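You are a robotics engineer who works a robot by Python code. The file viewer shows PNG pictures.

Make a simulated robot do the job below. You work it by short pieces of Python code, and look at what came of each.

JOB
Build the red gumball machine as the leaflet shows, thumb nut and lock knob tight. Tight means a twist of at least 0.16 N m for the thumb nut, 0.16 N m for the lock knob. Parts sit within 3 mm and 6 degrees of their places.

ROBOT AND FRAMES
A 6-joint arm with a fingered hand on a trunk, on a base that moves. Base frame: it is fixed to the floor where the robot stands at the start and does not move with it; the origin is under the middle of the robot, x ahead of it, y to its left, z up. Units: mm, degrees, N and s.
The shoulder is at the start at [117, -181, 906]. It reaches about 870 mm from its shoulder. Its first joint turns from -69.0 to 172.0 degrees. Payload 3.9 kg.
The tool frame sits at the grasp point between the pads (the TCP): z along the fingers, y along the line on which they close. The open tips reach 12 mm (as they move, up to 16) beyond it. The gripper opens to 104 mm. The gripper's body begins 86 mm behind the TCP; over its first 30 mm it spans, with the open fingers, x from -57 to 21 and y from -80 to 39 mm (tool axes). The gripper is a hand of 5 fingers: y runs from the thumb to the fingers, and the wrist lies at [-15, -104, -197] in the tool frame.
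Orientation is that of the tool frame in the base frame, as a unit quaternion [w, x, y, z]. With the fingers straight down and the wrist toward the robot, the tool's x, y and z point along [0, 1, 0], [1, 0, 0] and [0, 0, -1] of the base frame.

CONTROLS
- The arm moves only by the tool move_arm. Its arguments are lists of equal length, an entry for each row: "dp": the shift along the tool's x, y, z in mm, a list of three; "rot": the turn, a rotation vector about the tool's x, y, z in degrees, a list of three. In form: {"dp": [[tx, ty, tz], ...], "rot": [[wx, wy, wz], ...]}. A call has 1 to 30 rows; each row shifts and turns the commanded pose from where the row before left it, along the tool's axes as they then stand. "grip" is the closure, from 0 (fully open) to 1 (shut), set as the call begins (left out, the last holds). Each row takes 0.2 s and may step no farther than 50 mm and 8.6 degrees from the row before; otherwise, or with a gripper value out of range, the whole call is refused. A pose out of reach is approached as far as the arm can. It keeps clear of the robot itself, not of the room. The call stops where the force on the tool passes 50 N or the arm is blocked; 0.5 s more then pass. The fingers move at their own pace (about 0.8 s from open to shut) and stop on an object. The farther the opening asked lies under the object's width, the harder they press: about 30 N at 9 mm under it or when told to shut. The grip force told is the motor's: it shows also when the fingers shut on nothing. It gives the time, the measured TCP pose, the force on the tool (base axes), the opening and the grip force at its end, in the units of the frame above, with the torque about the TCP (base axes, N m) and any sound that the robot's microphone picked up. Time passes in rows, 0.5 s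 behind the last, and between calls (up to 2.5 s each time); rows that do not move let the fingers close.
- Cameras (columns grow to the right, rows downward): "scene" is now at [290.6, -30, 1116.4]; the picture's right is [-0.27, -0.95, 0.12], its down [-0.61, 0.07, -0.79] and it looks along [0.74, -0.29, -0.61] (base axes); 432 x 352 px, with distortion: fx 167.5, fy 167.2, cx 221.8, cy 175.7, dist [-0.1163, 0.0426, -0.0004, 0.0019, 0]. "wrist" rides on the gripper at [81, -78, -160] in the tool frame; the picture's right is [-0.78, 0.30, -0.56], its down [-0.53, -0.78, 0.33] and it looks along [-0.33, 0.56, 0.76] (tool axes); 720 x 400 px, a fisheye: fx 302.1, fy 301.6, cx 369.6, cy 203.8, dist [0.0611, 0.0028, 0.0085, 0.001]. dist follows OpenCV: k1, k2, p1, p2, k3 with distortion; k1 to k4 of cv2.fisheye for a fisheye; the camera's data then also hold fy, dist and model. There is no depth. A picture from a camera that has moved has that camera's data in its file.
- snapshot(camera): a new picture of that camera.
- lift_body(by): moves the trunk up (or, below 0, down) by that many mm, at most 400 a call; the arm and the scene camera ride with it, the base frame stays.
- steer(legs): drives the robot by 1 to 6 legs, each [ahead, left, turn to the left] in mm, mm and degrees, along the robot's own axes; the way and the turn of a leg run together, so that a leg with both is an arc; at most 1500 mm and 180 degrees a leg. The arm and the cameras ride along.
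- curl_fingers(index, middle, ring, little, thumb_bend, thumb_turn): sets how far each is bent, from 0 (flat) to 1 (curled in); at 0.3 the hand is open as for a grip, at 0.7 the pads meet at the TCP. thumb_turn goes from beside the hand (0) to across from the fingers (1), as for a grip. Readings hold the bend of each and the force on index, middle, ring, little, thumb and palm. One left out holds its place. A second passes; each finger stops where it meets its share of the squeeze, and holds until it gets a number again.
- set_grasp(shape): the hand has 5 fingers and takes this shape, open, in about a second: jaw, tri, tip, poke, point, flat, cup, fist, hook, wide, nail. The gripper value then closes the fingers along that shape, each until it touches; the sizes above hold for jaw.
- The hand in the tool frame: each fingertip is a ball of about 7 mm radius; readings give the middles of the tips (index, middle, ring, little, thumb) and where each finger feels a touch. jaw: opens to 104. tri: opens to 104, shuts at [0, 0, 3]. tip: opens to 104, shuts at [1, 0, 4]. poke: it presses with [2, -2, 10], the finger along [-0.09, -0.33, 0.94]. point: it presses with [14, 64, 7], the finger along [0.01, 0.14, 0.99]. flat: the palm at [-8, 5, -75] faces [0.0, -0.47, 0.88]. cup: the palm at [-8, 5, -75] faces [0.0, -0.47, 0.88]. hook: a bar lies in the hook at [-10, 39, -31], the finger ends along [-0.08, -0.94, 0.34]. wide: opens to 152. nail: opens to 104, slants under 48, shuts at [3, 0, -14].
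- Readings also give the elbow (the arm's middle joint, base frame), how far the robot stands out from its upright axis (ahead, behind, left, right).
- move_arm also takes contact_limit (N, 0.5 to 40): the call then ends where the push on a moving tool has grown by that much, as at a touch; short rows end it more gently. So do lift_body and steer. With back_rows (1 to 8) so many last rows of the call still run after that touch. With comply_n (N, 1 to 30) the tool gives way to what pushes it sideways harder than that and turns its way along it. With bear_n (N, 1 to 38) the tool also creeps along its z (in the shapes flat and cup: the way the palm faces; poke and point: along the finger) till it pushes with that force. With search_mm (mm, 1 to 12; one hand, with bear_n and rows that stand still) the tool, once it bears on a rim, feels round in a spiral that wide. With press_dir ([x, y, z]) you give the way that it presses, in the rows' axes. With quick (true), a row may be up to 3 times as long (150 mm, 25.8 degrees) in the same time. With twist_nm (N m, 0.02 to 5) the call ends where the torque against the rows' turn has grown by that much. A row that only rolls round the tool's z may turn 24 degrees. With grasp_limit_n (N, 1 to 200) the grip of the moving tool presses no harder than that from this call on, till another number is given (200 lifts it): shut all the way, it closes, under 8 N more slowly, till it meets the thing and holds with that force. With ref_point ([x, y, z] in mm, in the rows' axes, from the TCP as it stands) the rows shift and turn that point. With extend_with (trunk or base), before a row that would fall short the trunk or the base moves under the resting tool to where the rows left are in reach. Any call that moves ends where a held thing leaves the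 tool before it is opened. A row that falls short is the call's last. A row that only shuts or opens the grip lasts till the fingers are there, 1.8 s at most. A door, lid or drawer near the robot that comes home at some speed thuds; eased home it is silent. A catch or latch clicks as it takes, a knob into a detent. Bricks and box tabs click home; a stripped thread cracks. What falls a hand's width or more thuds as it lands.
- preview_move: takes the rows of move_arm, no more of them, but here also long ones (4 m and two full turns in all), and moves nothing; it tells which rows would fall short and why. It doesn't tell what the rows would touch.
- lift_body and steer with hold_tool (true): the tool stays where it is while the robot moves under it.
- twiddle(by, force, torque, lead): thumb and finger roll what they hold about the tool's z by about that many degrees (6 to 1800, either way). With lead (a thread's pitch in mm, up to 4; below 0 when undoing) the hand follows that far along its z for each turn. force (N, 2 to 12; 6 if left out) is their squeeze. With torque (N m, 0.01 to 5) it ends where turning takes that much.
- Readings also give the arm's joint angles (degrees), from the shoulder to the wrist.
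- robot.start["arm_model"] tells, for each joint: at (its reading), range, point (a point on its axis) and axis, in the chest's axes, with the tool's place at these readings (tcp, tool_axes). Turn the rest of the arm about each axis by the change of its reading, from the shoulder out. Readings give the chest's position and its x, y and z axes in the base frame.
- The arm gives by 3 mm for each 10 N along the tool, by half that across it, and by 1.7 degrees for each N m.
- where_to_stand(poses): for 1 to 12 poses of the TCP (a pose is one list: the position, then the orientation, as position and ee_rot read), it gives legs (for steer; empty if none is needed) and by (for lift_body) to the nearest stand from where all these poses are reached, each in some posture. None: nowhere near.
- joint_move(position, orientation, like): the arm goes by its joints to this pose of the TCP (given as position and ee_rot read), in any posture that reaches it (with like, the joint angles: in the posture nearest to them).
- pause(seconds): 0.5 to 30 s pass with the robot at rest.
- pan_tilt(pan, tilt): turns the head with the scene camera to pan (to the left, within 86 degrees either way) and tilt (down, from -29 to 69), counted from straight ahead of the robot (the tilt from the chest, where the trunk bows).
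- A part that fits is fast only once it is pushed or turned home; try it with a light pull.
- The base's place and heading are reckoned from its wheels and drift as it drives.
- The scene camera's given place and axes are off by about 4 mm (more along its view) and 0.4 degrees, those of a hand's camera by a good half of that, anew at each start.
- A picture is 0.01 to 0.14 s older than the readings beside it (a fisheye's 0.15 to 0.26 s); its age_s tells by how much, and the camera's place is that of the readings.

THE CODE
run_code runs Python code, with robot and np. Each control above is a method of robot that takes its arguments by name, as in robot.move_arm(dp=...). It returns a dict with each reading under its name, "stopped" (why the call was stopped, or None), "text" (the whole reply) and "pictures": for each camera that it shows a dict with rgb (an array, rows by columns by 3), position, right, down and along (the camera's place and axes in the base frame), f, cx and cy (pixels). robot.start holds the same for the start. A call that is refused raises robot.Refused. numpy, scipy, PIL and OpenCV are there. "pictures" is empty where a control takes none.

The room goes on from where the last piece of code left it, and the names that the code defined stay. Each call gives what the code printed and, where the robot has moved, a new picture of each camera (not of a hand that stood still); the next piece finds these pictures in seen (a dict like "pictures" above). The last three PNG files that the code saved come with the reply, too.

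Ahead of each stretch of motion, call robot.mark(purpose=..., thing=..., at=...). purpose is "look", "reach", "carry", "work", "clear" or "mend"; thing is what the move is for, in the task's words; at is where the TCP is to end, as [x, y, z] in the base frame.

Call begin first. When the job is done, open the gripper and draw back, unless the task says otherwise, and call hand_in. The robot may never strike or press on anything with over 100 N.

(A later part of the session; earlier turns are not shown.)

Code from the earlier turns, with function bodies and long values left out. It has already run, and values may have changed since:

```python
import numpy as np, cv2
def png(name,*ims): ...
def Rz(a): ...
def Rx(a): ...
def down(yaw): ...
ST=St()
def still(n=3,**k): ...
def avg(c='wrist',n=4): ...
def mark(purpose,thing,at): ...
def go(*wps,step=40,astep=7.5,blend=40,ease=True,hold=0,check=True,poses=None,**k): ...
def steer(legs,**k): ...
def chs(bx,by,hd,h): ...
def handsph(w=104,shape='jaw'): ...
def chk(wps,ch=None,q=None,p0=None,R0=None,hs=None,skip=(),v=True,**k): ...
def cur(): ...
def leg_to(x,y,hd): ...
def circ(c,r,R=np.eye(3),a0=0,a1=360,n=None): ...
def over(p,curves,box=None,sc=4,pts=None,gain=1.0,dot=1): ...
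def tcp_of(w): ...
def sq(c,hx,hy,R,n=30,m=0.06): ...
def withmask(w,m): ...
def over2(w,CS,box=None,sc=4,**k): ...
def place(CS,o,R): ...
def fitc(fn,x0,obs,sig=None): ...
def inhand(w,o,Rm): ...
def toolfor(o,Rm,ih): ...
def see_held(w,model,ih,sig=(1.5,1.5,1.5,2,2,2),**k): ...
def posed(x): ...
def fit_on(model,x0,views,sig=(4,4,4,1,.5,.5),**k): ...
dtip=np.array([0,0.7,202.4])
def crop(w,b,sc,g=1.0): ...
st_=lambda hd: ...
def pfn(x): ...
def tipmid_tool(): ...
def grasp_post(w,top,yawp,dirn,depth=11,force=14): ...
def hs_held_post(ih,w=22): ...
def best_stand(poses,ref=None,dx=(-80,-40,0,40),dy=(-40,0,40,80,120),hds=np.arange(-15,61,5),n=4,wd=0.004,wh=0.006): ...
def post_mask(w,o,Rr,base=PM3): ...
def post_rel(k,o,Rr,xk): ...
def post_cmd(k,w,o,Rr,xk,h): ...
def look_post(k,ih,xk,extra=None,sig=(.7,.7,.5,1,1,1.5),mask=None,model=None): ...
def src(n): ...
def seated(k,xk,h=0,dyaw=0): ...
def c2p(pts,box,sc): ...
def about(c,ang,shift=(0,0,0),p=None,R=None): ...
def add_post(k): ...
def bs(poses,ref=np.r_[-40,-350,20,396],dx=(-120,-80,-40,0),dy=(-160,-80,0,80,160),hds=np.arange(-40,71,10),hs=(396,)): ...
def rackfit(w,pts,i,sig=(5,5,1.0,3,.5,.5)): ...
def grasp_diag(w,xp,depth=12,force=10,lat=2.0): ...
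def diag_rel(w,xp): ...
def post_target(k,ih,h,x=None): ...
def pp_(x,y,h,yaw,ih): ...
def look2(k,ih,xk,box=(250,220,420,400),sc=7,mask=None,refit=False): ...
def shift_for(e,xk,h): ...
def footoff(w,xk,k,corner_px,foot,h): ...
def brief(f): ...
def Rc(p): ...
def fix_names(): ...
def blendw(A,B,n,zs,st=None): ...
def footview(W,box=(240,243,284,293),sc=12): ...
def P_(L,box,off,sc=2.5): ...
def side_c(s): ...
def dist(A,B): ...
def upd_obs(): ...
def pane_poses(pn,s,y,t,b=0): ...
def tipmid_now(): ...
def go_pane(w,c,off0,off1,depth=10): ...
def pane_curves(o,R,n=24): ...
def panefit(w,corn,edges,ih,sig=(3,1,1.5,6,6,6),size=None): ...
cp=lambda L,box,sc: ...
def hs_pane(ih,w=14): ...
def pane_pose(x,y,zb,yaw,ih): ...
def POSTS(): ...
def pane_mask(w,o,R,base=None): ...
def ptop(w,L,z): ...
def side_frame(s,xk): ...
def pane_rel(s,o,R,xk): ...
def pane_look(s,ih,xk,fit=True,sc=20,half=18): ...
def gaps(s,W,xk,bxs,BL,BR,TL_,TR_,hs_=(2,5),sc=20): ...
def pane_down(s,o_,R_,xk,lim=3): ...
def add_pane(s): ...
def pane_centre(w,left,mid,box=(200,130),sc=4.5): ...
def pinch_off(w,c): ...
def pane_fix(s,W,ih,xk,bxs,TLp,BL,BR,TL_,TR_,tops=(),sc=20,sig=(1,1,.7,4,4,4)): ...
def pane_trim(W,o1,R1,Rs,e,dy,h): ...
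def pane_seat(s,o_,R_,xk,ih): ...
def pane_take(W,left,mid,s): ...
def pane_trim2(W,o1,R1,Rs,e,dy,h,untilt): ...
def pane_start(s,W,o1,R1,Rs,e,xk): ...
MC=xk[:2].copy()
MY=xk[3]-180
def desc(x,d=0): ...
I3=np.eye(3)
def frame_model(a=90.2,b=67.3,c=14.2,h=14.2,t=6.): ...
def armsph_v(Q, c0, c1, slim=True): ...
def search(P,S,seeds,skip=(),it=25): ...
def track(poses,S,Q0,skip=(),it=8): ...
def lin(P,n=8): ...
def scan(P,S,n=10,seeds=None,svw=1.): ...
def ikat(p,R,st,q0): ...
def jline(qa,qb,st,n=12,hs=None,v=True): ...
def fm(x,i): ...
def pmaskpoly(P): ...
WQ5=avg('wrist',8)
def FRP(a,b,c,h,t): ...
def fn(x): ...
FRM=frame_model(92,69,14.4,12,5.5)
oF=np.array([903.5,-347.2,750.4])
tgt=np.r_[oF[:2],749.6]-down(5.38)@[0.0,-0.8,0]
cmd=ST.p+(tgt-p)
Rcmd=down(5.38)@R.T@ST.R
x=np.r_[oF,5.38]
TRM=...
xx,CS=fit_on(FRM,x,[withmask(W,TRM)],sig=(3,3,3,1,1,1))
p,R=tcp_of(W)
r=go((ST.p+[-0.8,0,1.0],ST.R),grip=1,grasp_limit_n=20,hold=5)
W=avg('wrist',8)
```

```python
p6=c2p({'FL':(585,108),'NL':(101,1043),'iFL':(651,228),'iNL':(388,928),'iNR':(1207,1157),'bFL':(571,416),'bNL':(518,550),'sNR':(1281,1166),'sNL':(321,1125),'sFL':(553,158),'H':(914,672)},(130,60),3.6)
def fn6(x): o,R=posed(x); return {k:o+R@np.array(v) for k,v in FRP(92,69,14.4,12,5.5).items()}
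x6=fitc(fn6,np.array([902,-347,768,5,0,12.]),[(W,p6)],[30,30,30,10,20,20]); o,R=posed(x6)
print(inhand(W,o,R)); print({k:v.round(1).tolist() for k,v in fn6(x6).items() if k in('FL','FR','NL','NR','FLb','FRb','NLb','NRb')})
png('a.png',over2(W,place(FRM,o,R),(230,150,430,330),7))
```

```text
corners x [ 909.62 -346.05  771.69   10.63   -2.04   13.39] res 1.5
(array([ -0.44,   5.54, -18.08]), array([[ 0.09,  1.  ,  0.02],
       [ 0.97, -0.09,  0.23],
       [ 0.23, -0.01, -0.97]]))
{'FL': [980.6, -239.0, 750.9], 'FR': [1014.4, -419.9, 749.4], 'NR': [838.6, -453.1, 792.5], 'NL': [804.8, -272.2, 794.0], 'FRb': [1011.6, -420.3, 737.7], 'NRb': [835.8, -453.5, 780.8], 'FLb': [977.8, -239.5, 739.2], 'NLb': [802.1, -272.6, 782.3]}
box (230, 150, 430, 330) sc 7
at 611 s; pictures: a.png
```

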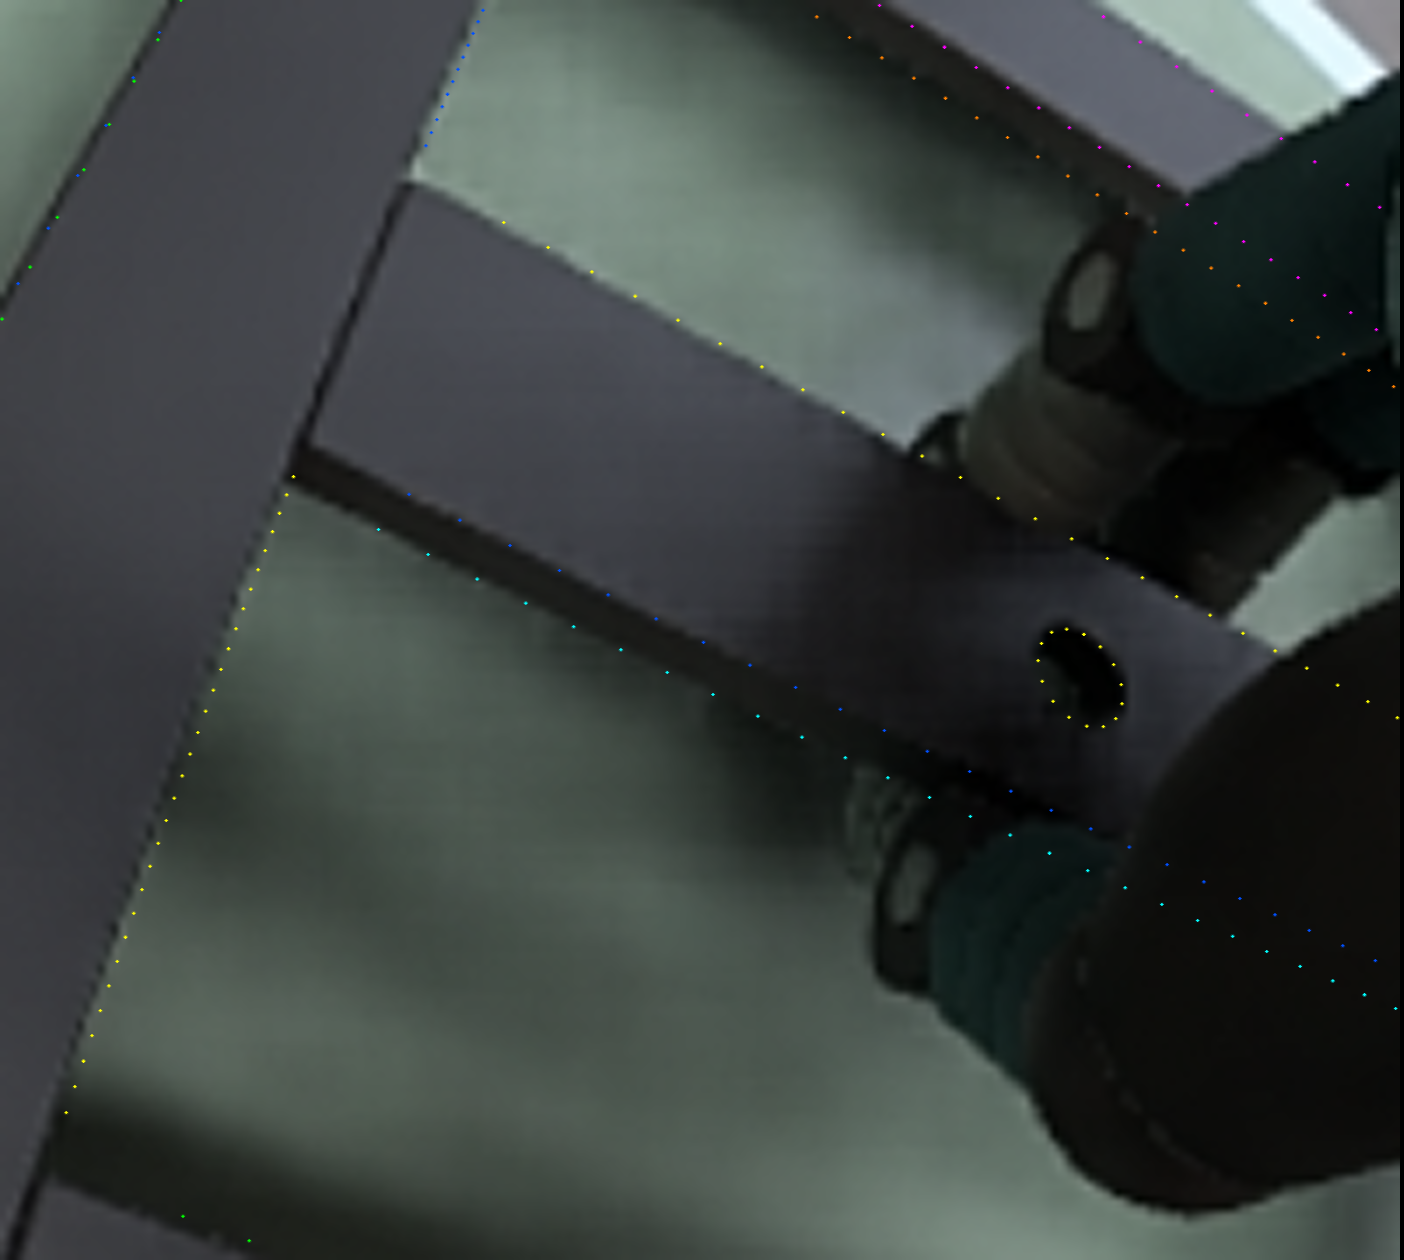

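```python
mark('mend','top frame',ST.p-[0,0,1.5])
r=go((ST.p+[2,0,-1.5],ST.R),grip=1-17/104,hold=1)
for wd in (23,29,44):
    r=still(1,grip=1-wd/104); print(r['fingertips'],r.get('touch'))
W=avg('wrist',8); WQ7=W
xx,CS=fit_on(FRM,np.array([906,-346.5,752,9]),[withmask(W,TRM)],sig=(5,5,3,4,1,1)); print(inhand(W,*posed(xx))[0])
png('a.png',over2(W,CS,(130,60,500,400),3.6))
```

```text
t 612.1 stop None | p [ 905.9 -346.1  753.1] err [0.1 0.2 2.1] rerr [ 0.08  0.08 -0.  ] | F [0.2, -0.8, -1.7] M [0.0, -0.01, -0.01] | w 15.9 gf 0.1 [0.4, 0.2, 0.1, 0.0, 1.0, 0.0] | q [-54.1, 124.1, 0.0, 90.1, 42.3, -29.9, 129.1]
   > touch: [[8.9, 14.4, -12.2], [-8.8, 16.9, -12.0], -, -, [0.0, -12.2, -17.3]]
   > joints allow a turn about the tool's z of: [50.0, -30.0]
t 613.1 stop None | p [ 905.9 -346.1  753.1] err [0.1 0.2 2.1] rerr [ 0.08  0.08 -0.08] | F [0.2, 0.4, -1.1] M [0.03, 0.0, 0.01] | w 24.6 gf 0.1 [0.5, 0.4, 0.2, 0.0, 0.7, 0.0] | q [-54.1, 124.1, 0.0, 90.1, 42.4, -29.9, 129.1]
   > mean force: [-0.06, -0.12, -1.61]
   > touch: [[8.9, 18.1, -11.2], -, -, -, [0.6, -8.6, -7.0]]
   > joints allow a turn about the tool's z of: [50.0, -30.0]
[[8.0, 14.8, 2.3], [-9.3, 9.4, 1.5], [-23.8, -6.3, -65.2], [-37.2, -4.4, -69.6], [-0.5, -13.1, 1.0]] [[8.9, 18.1, -11.2], None, None, None, [0.6, -8.6, -7.0]]
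t 614.2 stop None | p [ 905.3 -346.1  752.9] err [-0.5  0.2  1.9] rerr [ 0.08  0.08 -0.08] | F [-0.3, -0.7, -0.1] M [0.03, -0.01, -0.01] | w 31.1 gf 0.1 [0.2, 0.2, 0.0, 0.0, 0.1, 0.0] | q [-54.0, 124.1, 0.0, 90.1, 42.4, -29.9, 129.0]
   > mean force: [0.23, -0.1, -0.78]
   > joints allow a turn about the tool's z of: [50.0, -30.0]
[[8.8, 20.5, 4.5], [-9.3, 21.7, 3.8], [-25.4, -7.2, -56.3], [-36.8, -7.9, -62.5], [0.4, -23.8, 3.2]] None
t 614.8 stop None | p [ 905.2 -346.2  752.7] err [-0.6  0.1  1.7] rerr [ 0.08  0.08 -0.08] | F [0.0, -0.9, -0.9] M [0.02, -0.04, -0.01] | w 42.9 gf 0.1 [0.0, 0.1, 0.0, 0.1, 0.0, 0.1] | q [-54.0, 124.1, 0.0, 90.2, 42.4, -29.9, 129.0]
   > mean force: [0.25, 0.03, -0.3]
   > joints allow a turn about the tool's z of: [50.0, -30.0]
[[9.0, 29.3, 4.0], [-8.9, 29.5, 3.9], [-25.4, -7.2, -56.3], [-35.8, -7.7, -60.9], [0.0, -28.7, 2.7]] None
x [ 908.37 -347.1   753.3     8.27    0.4     0.72] 
 sd [0.07 0.06 0.14 0.06 0.15 0.17] n [233] mad [0.19]
[-0.25  2.62 -0.43]
box (130, 60, 500, 400) sc 3.6
at 615 s; pictures: scene, wrist, a.png
```

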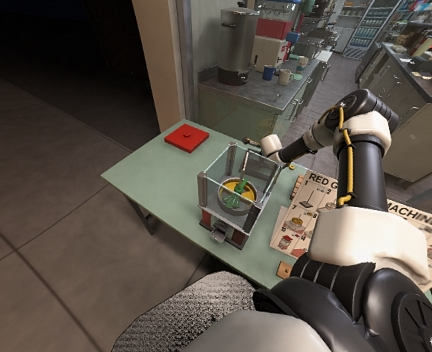

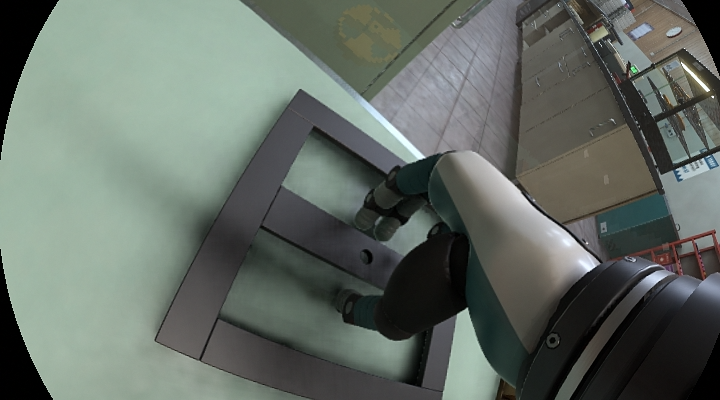

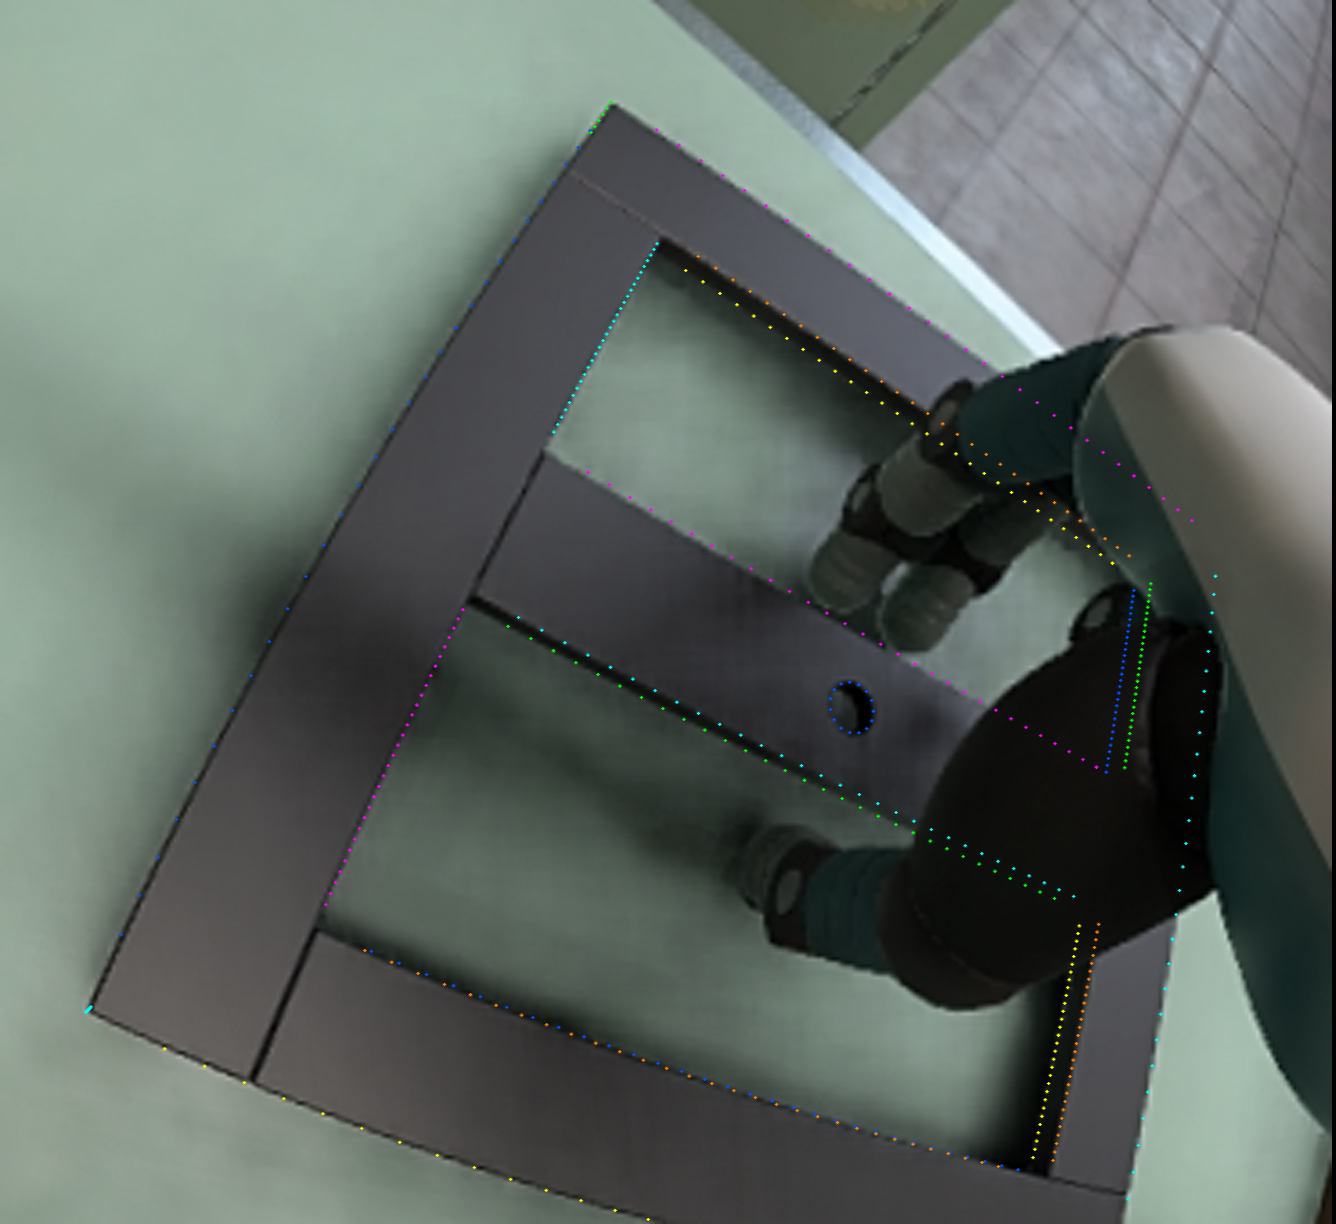

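```python
FRM=frame_model(92,69,14.4,14,4.)
p,R=tcp_of(W); Rt=down(8.3)@Rx(-1.2); tgt=np.array([908.4,-347.1,755.8])-Rt@[0,0,0]
mark('mend','top frame',tgt)
r=go((ST.p+(tgt-p),Rt@R.T@ST.R),hold=2)
print(r['position'])
```

```text
t 615.5 stop None | p [ 908.7 -345.8  755.4] err [0.23 0.51 1.49] rerr [-0.08 -0.2   0.18] | F [1.2, 0.1, 0.5] M [0.0, -0.01, 0.03] | w 43.5 gf 0.1 [0.0, 0.0, 0.0, 0.1, 0.0, 0.0] | q [-53.6, 122.6, 0.0, 89.9, 37.2, -29.4, 129.2]
   > mean force: [0.2, 0.23, -0.33]
   > joints allow a turn about the tool's z of: [50.0, -20.0]
[908.7, -345.8, 755.4]
at 616 s; pictures: scene, wrist
```

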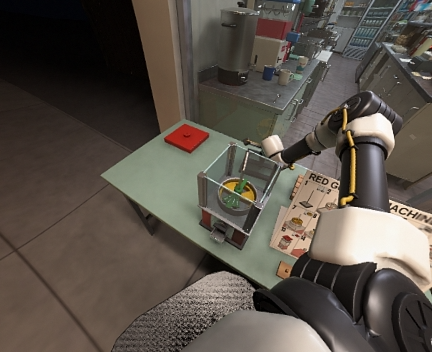

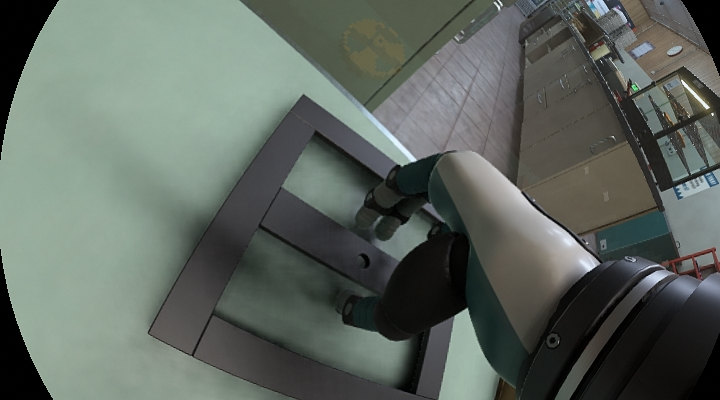

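```python
mark('reach','top frame',ST.p)
r=still(4,grip=1,grasp_limit_n=4); print(r['fingertips'],r.get('touch'))
W=avg('wrist',6); WQ8=W
xx,CS=fit_on(FRM,xx,[withmask(W,TRM)],sig=(5,5,3,4,2,2)); print(inhand(W,*posed(xx))[0])
png('a.png',over2(W,CS,(230,150,430,330),7))
```

```text
t 617.7 stop None | p [ 908.8 -345.9  755.5] err [0.33 0.41 1.59] rerr [ 0.07 -0.02  0.19] | F [-0.6, 0.2, -0.1] M [-0.02, -0.01, 0.0] | w 22.9 gf 4.1 [1.7, 2.4, 0.1, 0.1, 4.1, 0.0] | q [-53.6, 122.5, 0.0, 89.9, 37.2, -29.3, 129.2]
   > mean force: [0.23, -0.05, 0.28]
   > touch: [[8.1, 10.2, 3.5], [-7.9, 10.8, 3.4], -, -, [-0.2, -18.6, 2.7]]
   > joints allow a turn about the tool's z of: [50.0, -20.0]
[[9.2, 14.8, 3.9], [-7.7, 14.3, 4.1], [-24.4, -6.9, -60.9], [-36.3, -5.9, -66.9], [-0.6, -24.8, 2.8]] [[8.1, 10.2, 3.5], [-7.9, 10.8, 3.4], None, None, [-0.2, -18.6, 2.7]]
x [ 906.6  -347.45  753.24    8.38   -0.03   -0.02] 
 sd [0.08 0.06 0.15 0.06 0.15 0.19] n [241] mad [0.22]
[-0.39 -2.68  2.7 ]
box (230, 150, 430, 330) sc 7
at 618 s; pictures: scene, wrist, a.png
```

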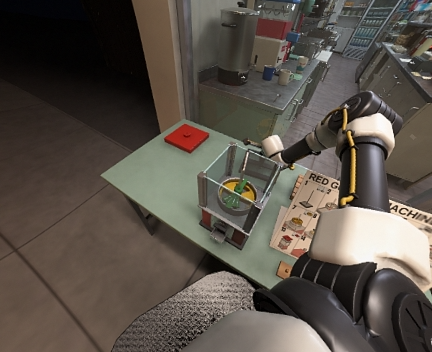

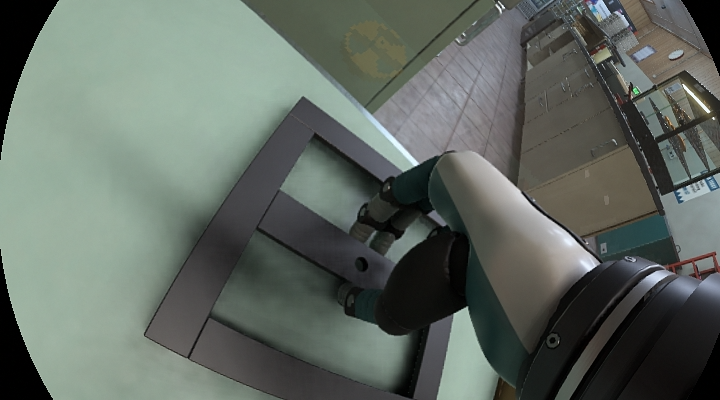

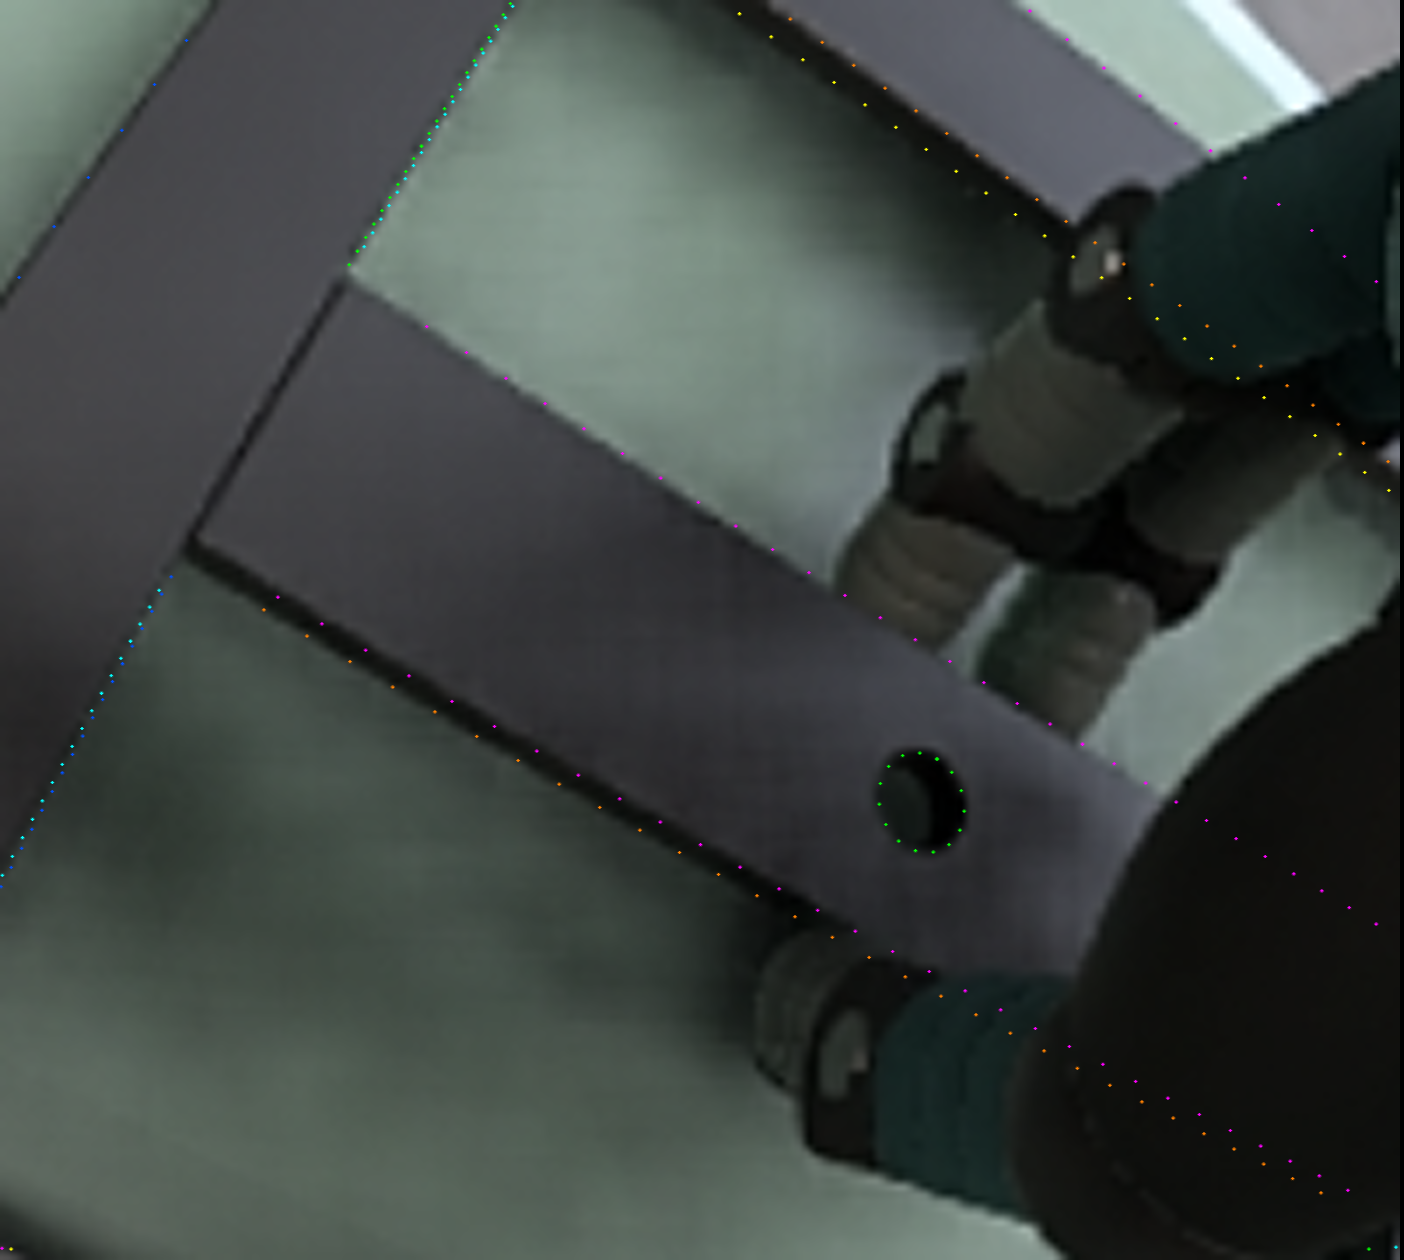

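```python
r=still(2,grip=1,grasp_limit_n=9); print(r['fingertips'],r.get('touch'))
T=[t for t in r['touch'] if t]; assert len(T)==3 and min(t[2] for t in T)>0
mark('carry','top frame',ST.p+[0,0,35])
r=go((ST.p+[0,0,35],ST.R),step=10,hold=3); print(r['fingertips'],r.get('touch'))
W=avg('wrist',6); WQ9=W; ihF=inhand(WQ8,*posed(xx))
o,Rm,CS=see_held(withmask(W,TRM),FRM,ihF,sig=(2,2,2,3,3,3)); ihF=inhand(W,o,Rm); print(ihF)
png('a.png',over2(W,CS,(130,60,500,400),3.6))
```

```text
t 618.3 stop None | p [ 908.6 -345.7  755.3] err [0.13 0.61 1.39] rerr [ 0.07 -0.02  0.19] | F [0.3, 0.8, 1.1] M [-0.01, 0.03, 0.01] | w 22.2 gf 9.0 [4.1, 4.5, 0.0, 0.0, 8.9, 0.0] | q [-53.6, 122.6, 0.0, 89.9, 37.2, -29.3, 129.2]
   > mean force: [0.06, 0.4, 0.33]
   > touch: [[8.5, 9.3, 3.9], [-9.4, 10.1, 3.7], -, -, [-0.1, -18.1, 2.6]]
   > joints allow a turn about the tool's z of: [50.0, -20.0]
[[9.2, 14.8, 3.9], [-9.9, 14.9, 4.4], [-24.9, -5.5, -64.5], [-36.7, -6.3, -70.2], [-0.6, -24.8, 2.8]] [[8.5, 9.3, 3.9], [-9.4, 10.1, 3.7], None, None, [-0.1, -18.1, 2.6]]
t 620.0 stop None | p [ 910.  -344.5  789.9] err [1.53 1.81 0.99] rerr [ 0.07 -0.02  0.19] | F [-0.2, 0.8, -1.4] M [0.03, -0.02, 0.02] | w 21.9 gf 9.0 [3.6, 4.9, 0.0, 0.1, 8.8, 0.0] | q [-45.5, 119.7, 0.0, 94.2, 43.1, -34.0, 119.2]
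   > mean force: [0.0, -0.09, -1.64]
   > touch: [[9.1, 10.3, 4.4], [-8.4, 9.7, 4.1], -, -, [-0.9, -18.5, 3.6]]
   > joints allow a turn about the tool's z of: [50.0, -40.0]
[[9.2, 14.8, 3.9], [-9.9, 14.9, 4.4], [-25.4, -3.7, -65.8], [-37.1, -5.2, -70.3], [-1.5, -23.0, 2.6]] [[9.1, 10.3, 4.4], [-8.4, 9.7, 4.1], None, None, [-0.9, -18.5, 3.6]]
x [ 0.06 -0.06  0.26  0.1   0.04 -0.77] 
 sd [0.07 0.05 0.14 0.15 0.19 0.06] n [234] mad [0.19]
held [ 907.18 -346.81  788.41] [ 0.11 -0.04  7.63]
(array([-0.42, -2.63,  2.44]), array([[-0.01,  1.  , -0.01],
       [ 1.  ,  0.01,  0.02],
       [ 0.02, -0.  , -1.  ]]))
box (130, 60, 500, 400) sc 3.6
at 620 s; pictures: scene, wrist, a.png
```

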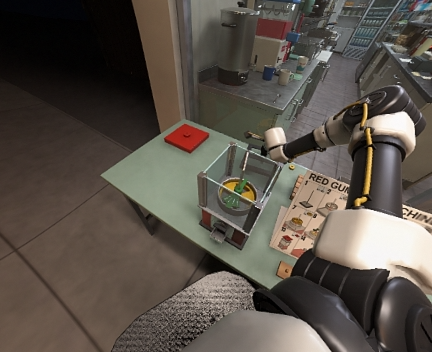

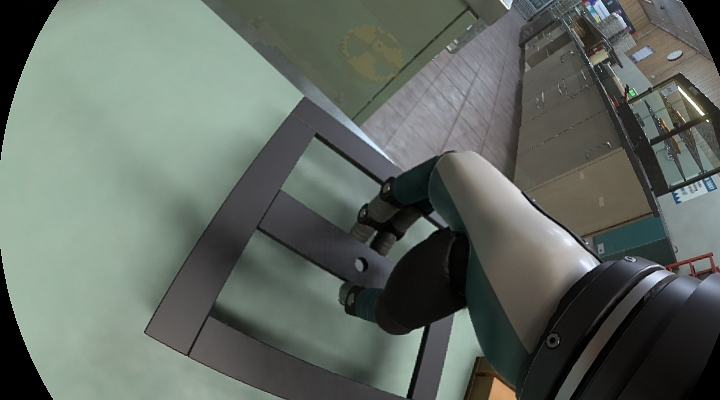

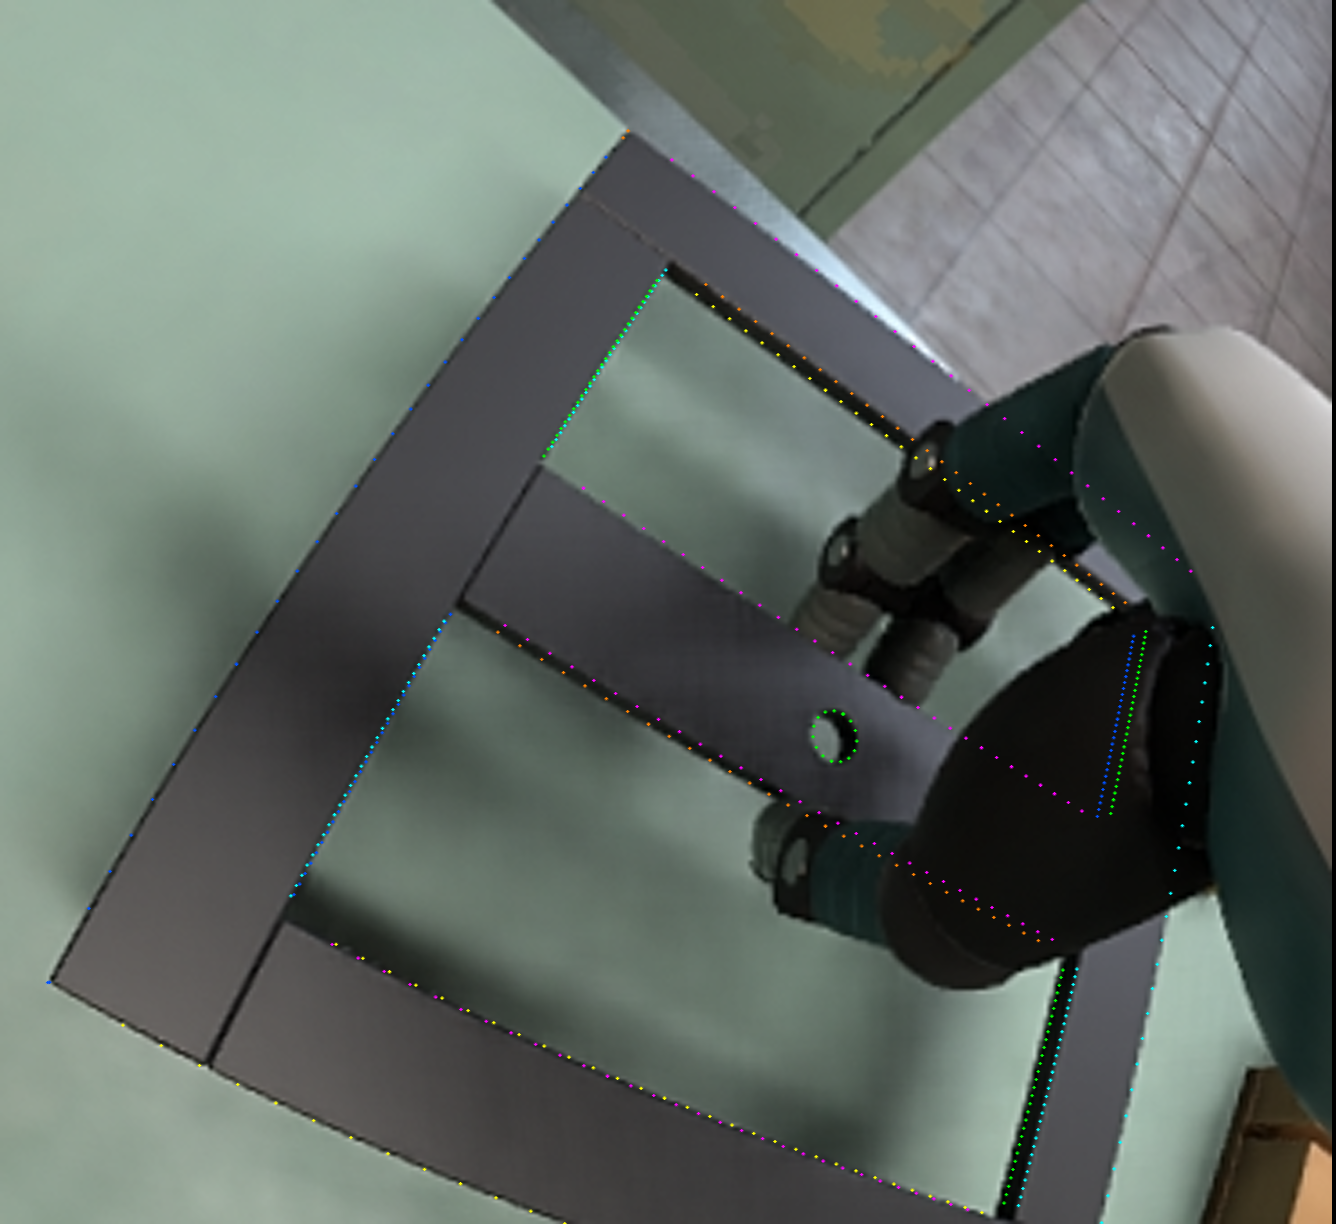

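```python
def hs_frame(ih,w=30):
    G=np.array([[x,y,-7] for x in np.linspace(-85,85,9) for y in np.linspace(-85,85,9) if max(abs(x),abs(y))>80])
    return np.r_[handsph(w,'jaw'),np.c_[G@ih[1].T+ih[0],np.full(len(G),9)]]
hsF=hs_frame(ihF); st=cur(); print(st)
for X in (880,850,820,800):
    T1=toolfor([X,-350,1125],Rz(MY),ihF); wl=[(ST.p+[0,0,120],ST.R),T1]
    rr=chk(wl,hs=hsF,skip=('frame',)); S1=st+np.r_[MC[0]-X,0,0,0]
    r2=chk([toolfor([*MC,1024],Rz(MY),ihF)],ch=chs(*S1),q=rr['q'],p0=T1[0]+np.r_[MC[0]-X,0,0],R0=T1[1],hs=handsph(30,'jaw'),skip=('rod','frame'))
```

```text
[ 161.  -506.2   60.2  180. ]
err 0.0 sv 54 margin 12 dq 9 q [ -2. 135.  97.  94. -65.  82.] {'table': (30, 61), 'leaflet': (52, 77), 'postD': (66, 78), 'prack': (76, 38)}
err 0.0 sv 56 margin 13 dq 6 q [ -4. 121. 106.  76. -66.  93.] {'glassR': (34, 33), 'glassK': (40, 24), 'glassF': (44, 36), 'postD': (48, 33)}
err 0.0 sv 54 margin 13 dq 9 q [  2. 134. 104.  92. -68.  86.] {'table': (30, 61), 'leaflet': (52, 77), 'postD': (66, 78), 'prack': (76, 38)}
err 0.0 sv 54 margin 14 dq 6 q [  0. 119. 112.  73. -71.  96.] {'glassR': (34, 33), 'glassK': (40, 24), 'glassF': (44, 36), 'postD': (48, 33)}
err 0.0 sv 52 margin 13 dq 9 q [  6. 134. 110.  91. -70.  90.] {'table': (30, 61), 'leaflet': (52, 77), 'postD': (66, 78), 'prack': (76, 38)}
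err 0.0 sv 49 margin 14 dq 7 q [  4. 117. 119.  72. -76. 100.] {'glassR': (34, 33), 'glassK': (40, 24), 'glassF': (44, 36), 'postD': (48, 33)}
err 0.0 sv 51 margin 12 dq 9 q [  8. 135. 114.  92. -71.  93.] {'table': (30, 61), 'leaflet': (52, 77), 'postD': (66, 78), 'prack': (76, 38)}
err 0.0 sv 46 margin 13 dq 7 q [  6. 116. 123.  72. -79. 102.] {'glassR': (34, 33), 'glassK': (40, 24), 'glassF': (44, 36), 'postD': (48, 33)}
at 620 s; pictures: none, as the robot has not moved
```

```python
X=830; T1=toolfor([X,-350,1125],Rz(MY),ihF)
mark('carry','top frame',np.r_[MC,1127])
r=go((ST.p+[0,0,120],ST.R),T1,step=32)
assert not r['stopped'] and r['finger forces'][4]>5 and r['position'][2]>1118
WQ10=avg('wrist',3)
S1=cur()+np.r_[MC[0]-X,0,0,0]
r=steer([leg_to(*S1[:3])])
W=avg('wrist',8); WQ11=W
o,Rm,CS=see_held(withmask(W,TRM),FRM,ihF,sig=(2,2,2,3,3,3)); print(inhand(W,o,Rm)[0])
png('a.png',over2(W,CS,(130,60,500,400),3.6))
```

```text
t 623.3 stop None | p [ 832.7 -350.4 1129. ] err [ 0.12 -0.73  1.5 ] rerr [ 0.4  -0.2  -0.14] | F [-0.7, 0.5, -1.2] M [0.02, -0.03, 0.02] | w 21.8 gf 9.1 [3.7, 4.8, 0.1, 0.0, 8.7, 0.0] | q [5.2, 133.7, 0.0, 109.0, 91.1, -69.6, 89.6]
   > touch: [[9.0, 9.2, 4.1], [-8.6, 10.2, 4.2], -, -, [-1.5, -18.8, 3.5]]
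   > joints allow a turn about the tool's z of: [30.0, -100.0]
t 625.4 stop None | p [ 567.4 -348.6 1126.9] err [0. 0. 0.] rerr [0. 0. 0.] | F [0.3, -0.4, -2.8] M [-0.01, 0.01, -0.01] | w 21.8 gf 8.9 [3.8, 4.8, 0.0, 0.0, 8.7, 0.0] | q [5.3, 133.3, 0.0, 109.1, 90.8, -69.8, 89.6]
   > touch: [[9.1, 9.9, 4.5], [-8.8, 9.7, 4.2], -, -, [-1.5, -18.3, 2.7]]
   base [-101.1, -503.4, 60.4] chest [-97.3, -499.4, 1127.2] out [504.0, 298.0, 284.0, 562.0]
x [ 0.08 -0.22 -0.23 -0.37 -0.02  1.17] 
 sd [0.06 0.05 0.14 0.19 0.18 0.05] n [243] mad [0.17]
held [ 566.12 -349.2  1125.95] [ 0.09 -0.04 -1.73]
[-0.71 -2.54  2.67]
box (130, 60, 500, 400) sc 3.6
at 625 s; pictures: scene, wrist, a.png
```

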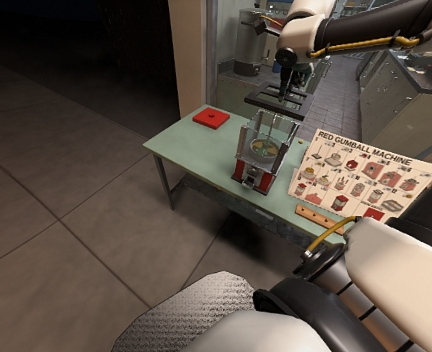

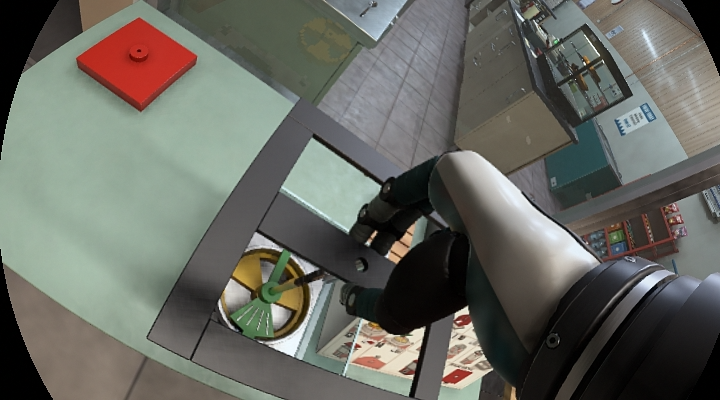

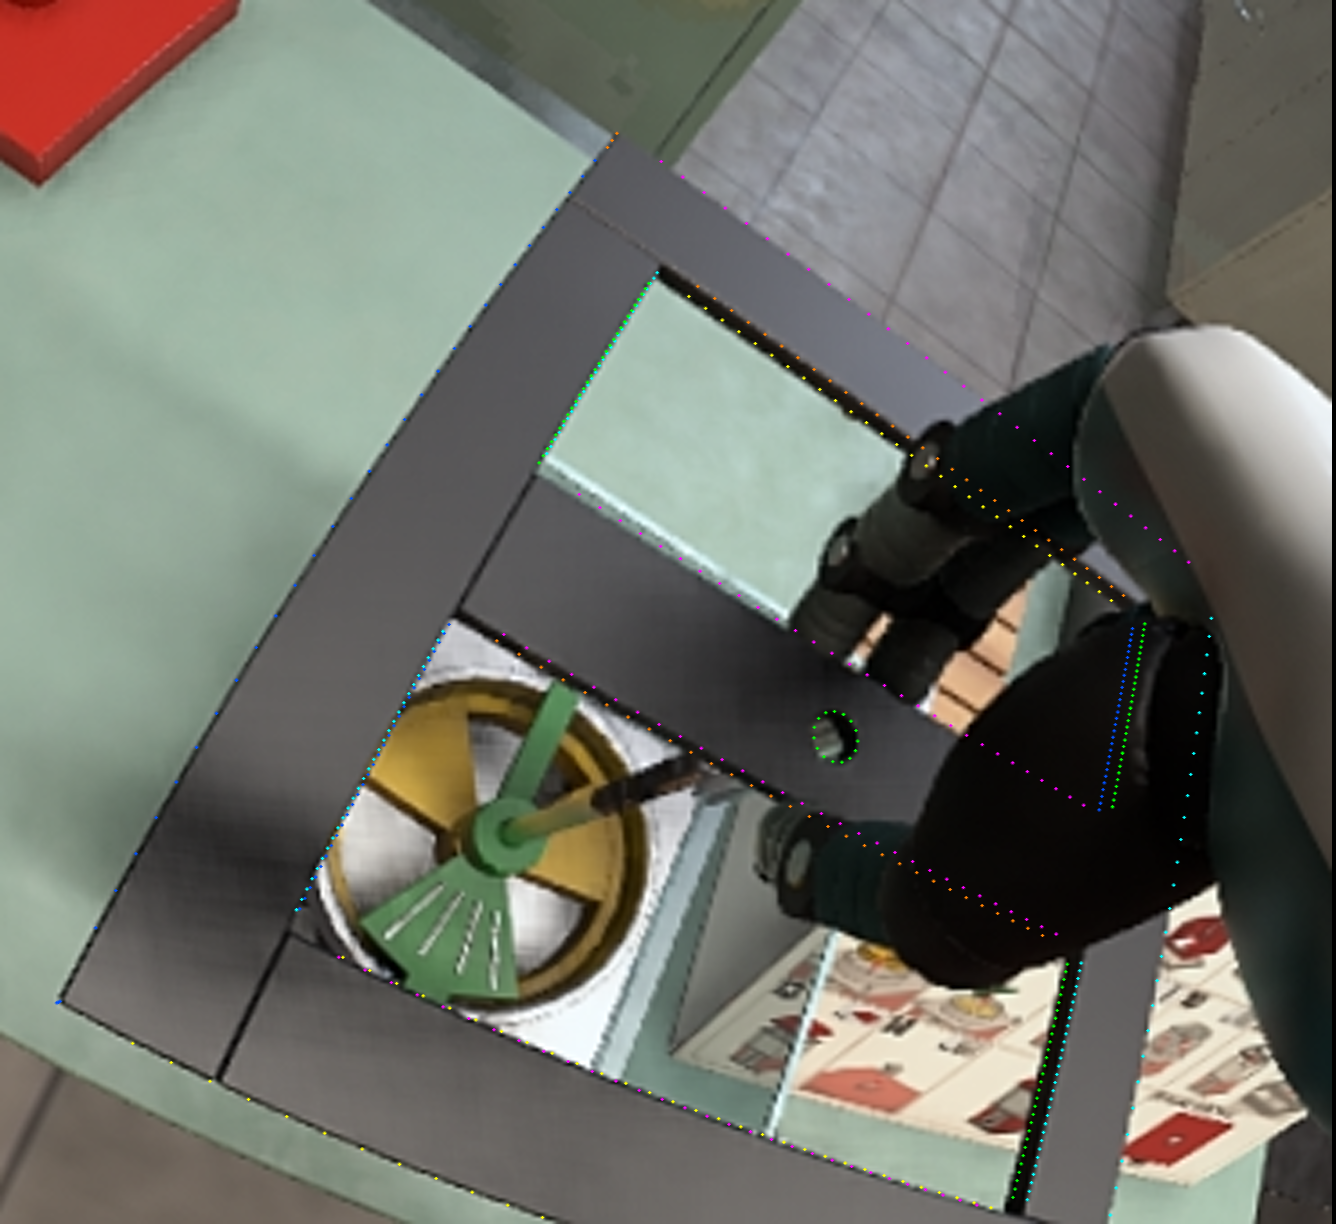

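```python
ihF=inhand(W,o,Rm); oF,RF=o,Rm
def rod_m(): return [circ([0,0,202.4],4,n=16),circ([0,0,138.4],4,n=16),circ([0,0,57],13,n=20),circ([0,0,57],4,n=12)]
x0=np.array([*MC,880,MY+180,0,0]); od,Rd=posed(x0)
def mach_curves(x):
    od,Rd=posed(x); C=[od+c@Rd.T for c in rod_m()]
    C+=[od+c@Rd.T for c in sq([0,0,139],77.7,77.7,I3)]+[od+circ([0,0,37],61,n=60)@Rd.T]
    return C
png('a.png',over(W,mach_curves(x0),(210,170,400,385),6))
png('b.png',np.array(crop(W,(255,255,345,310),15)))
print(dtip)
```

```text
box (210, 170, 400, 385) sc 6
[  0.    0.7 202.4]
at 625 s; pictures: a.png, b.png
```

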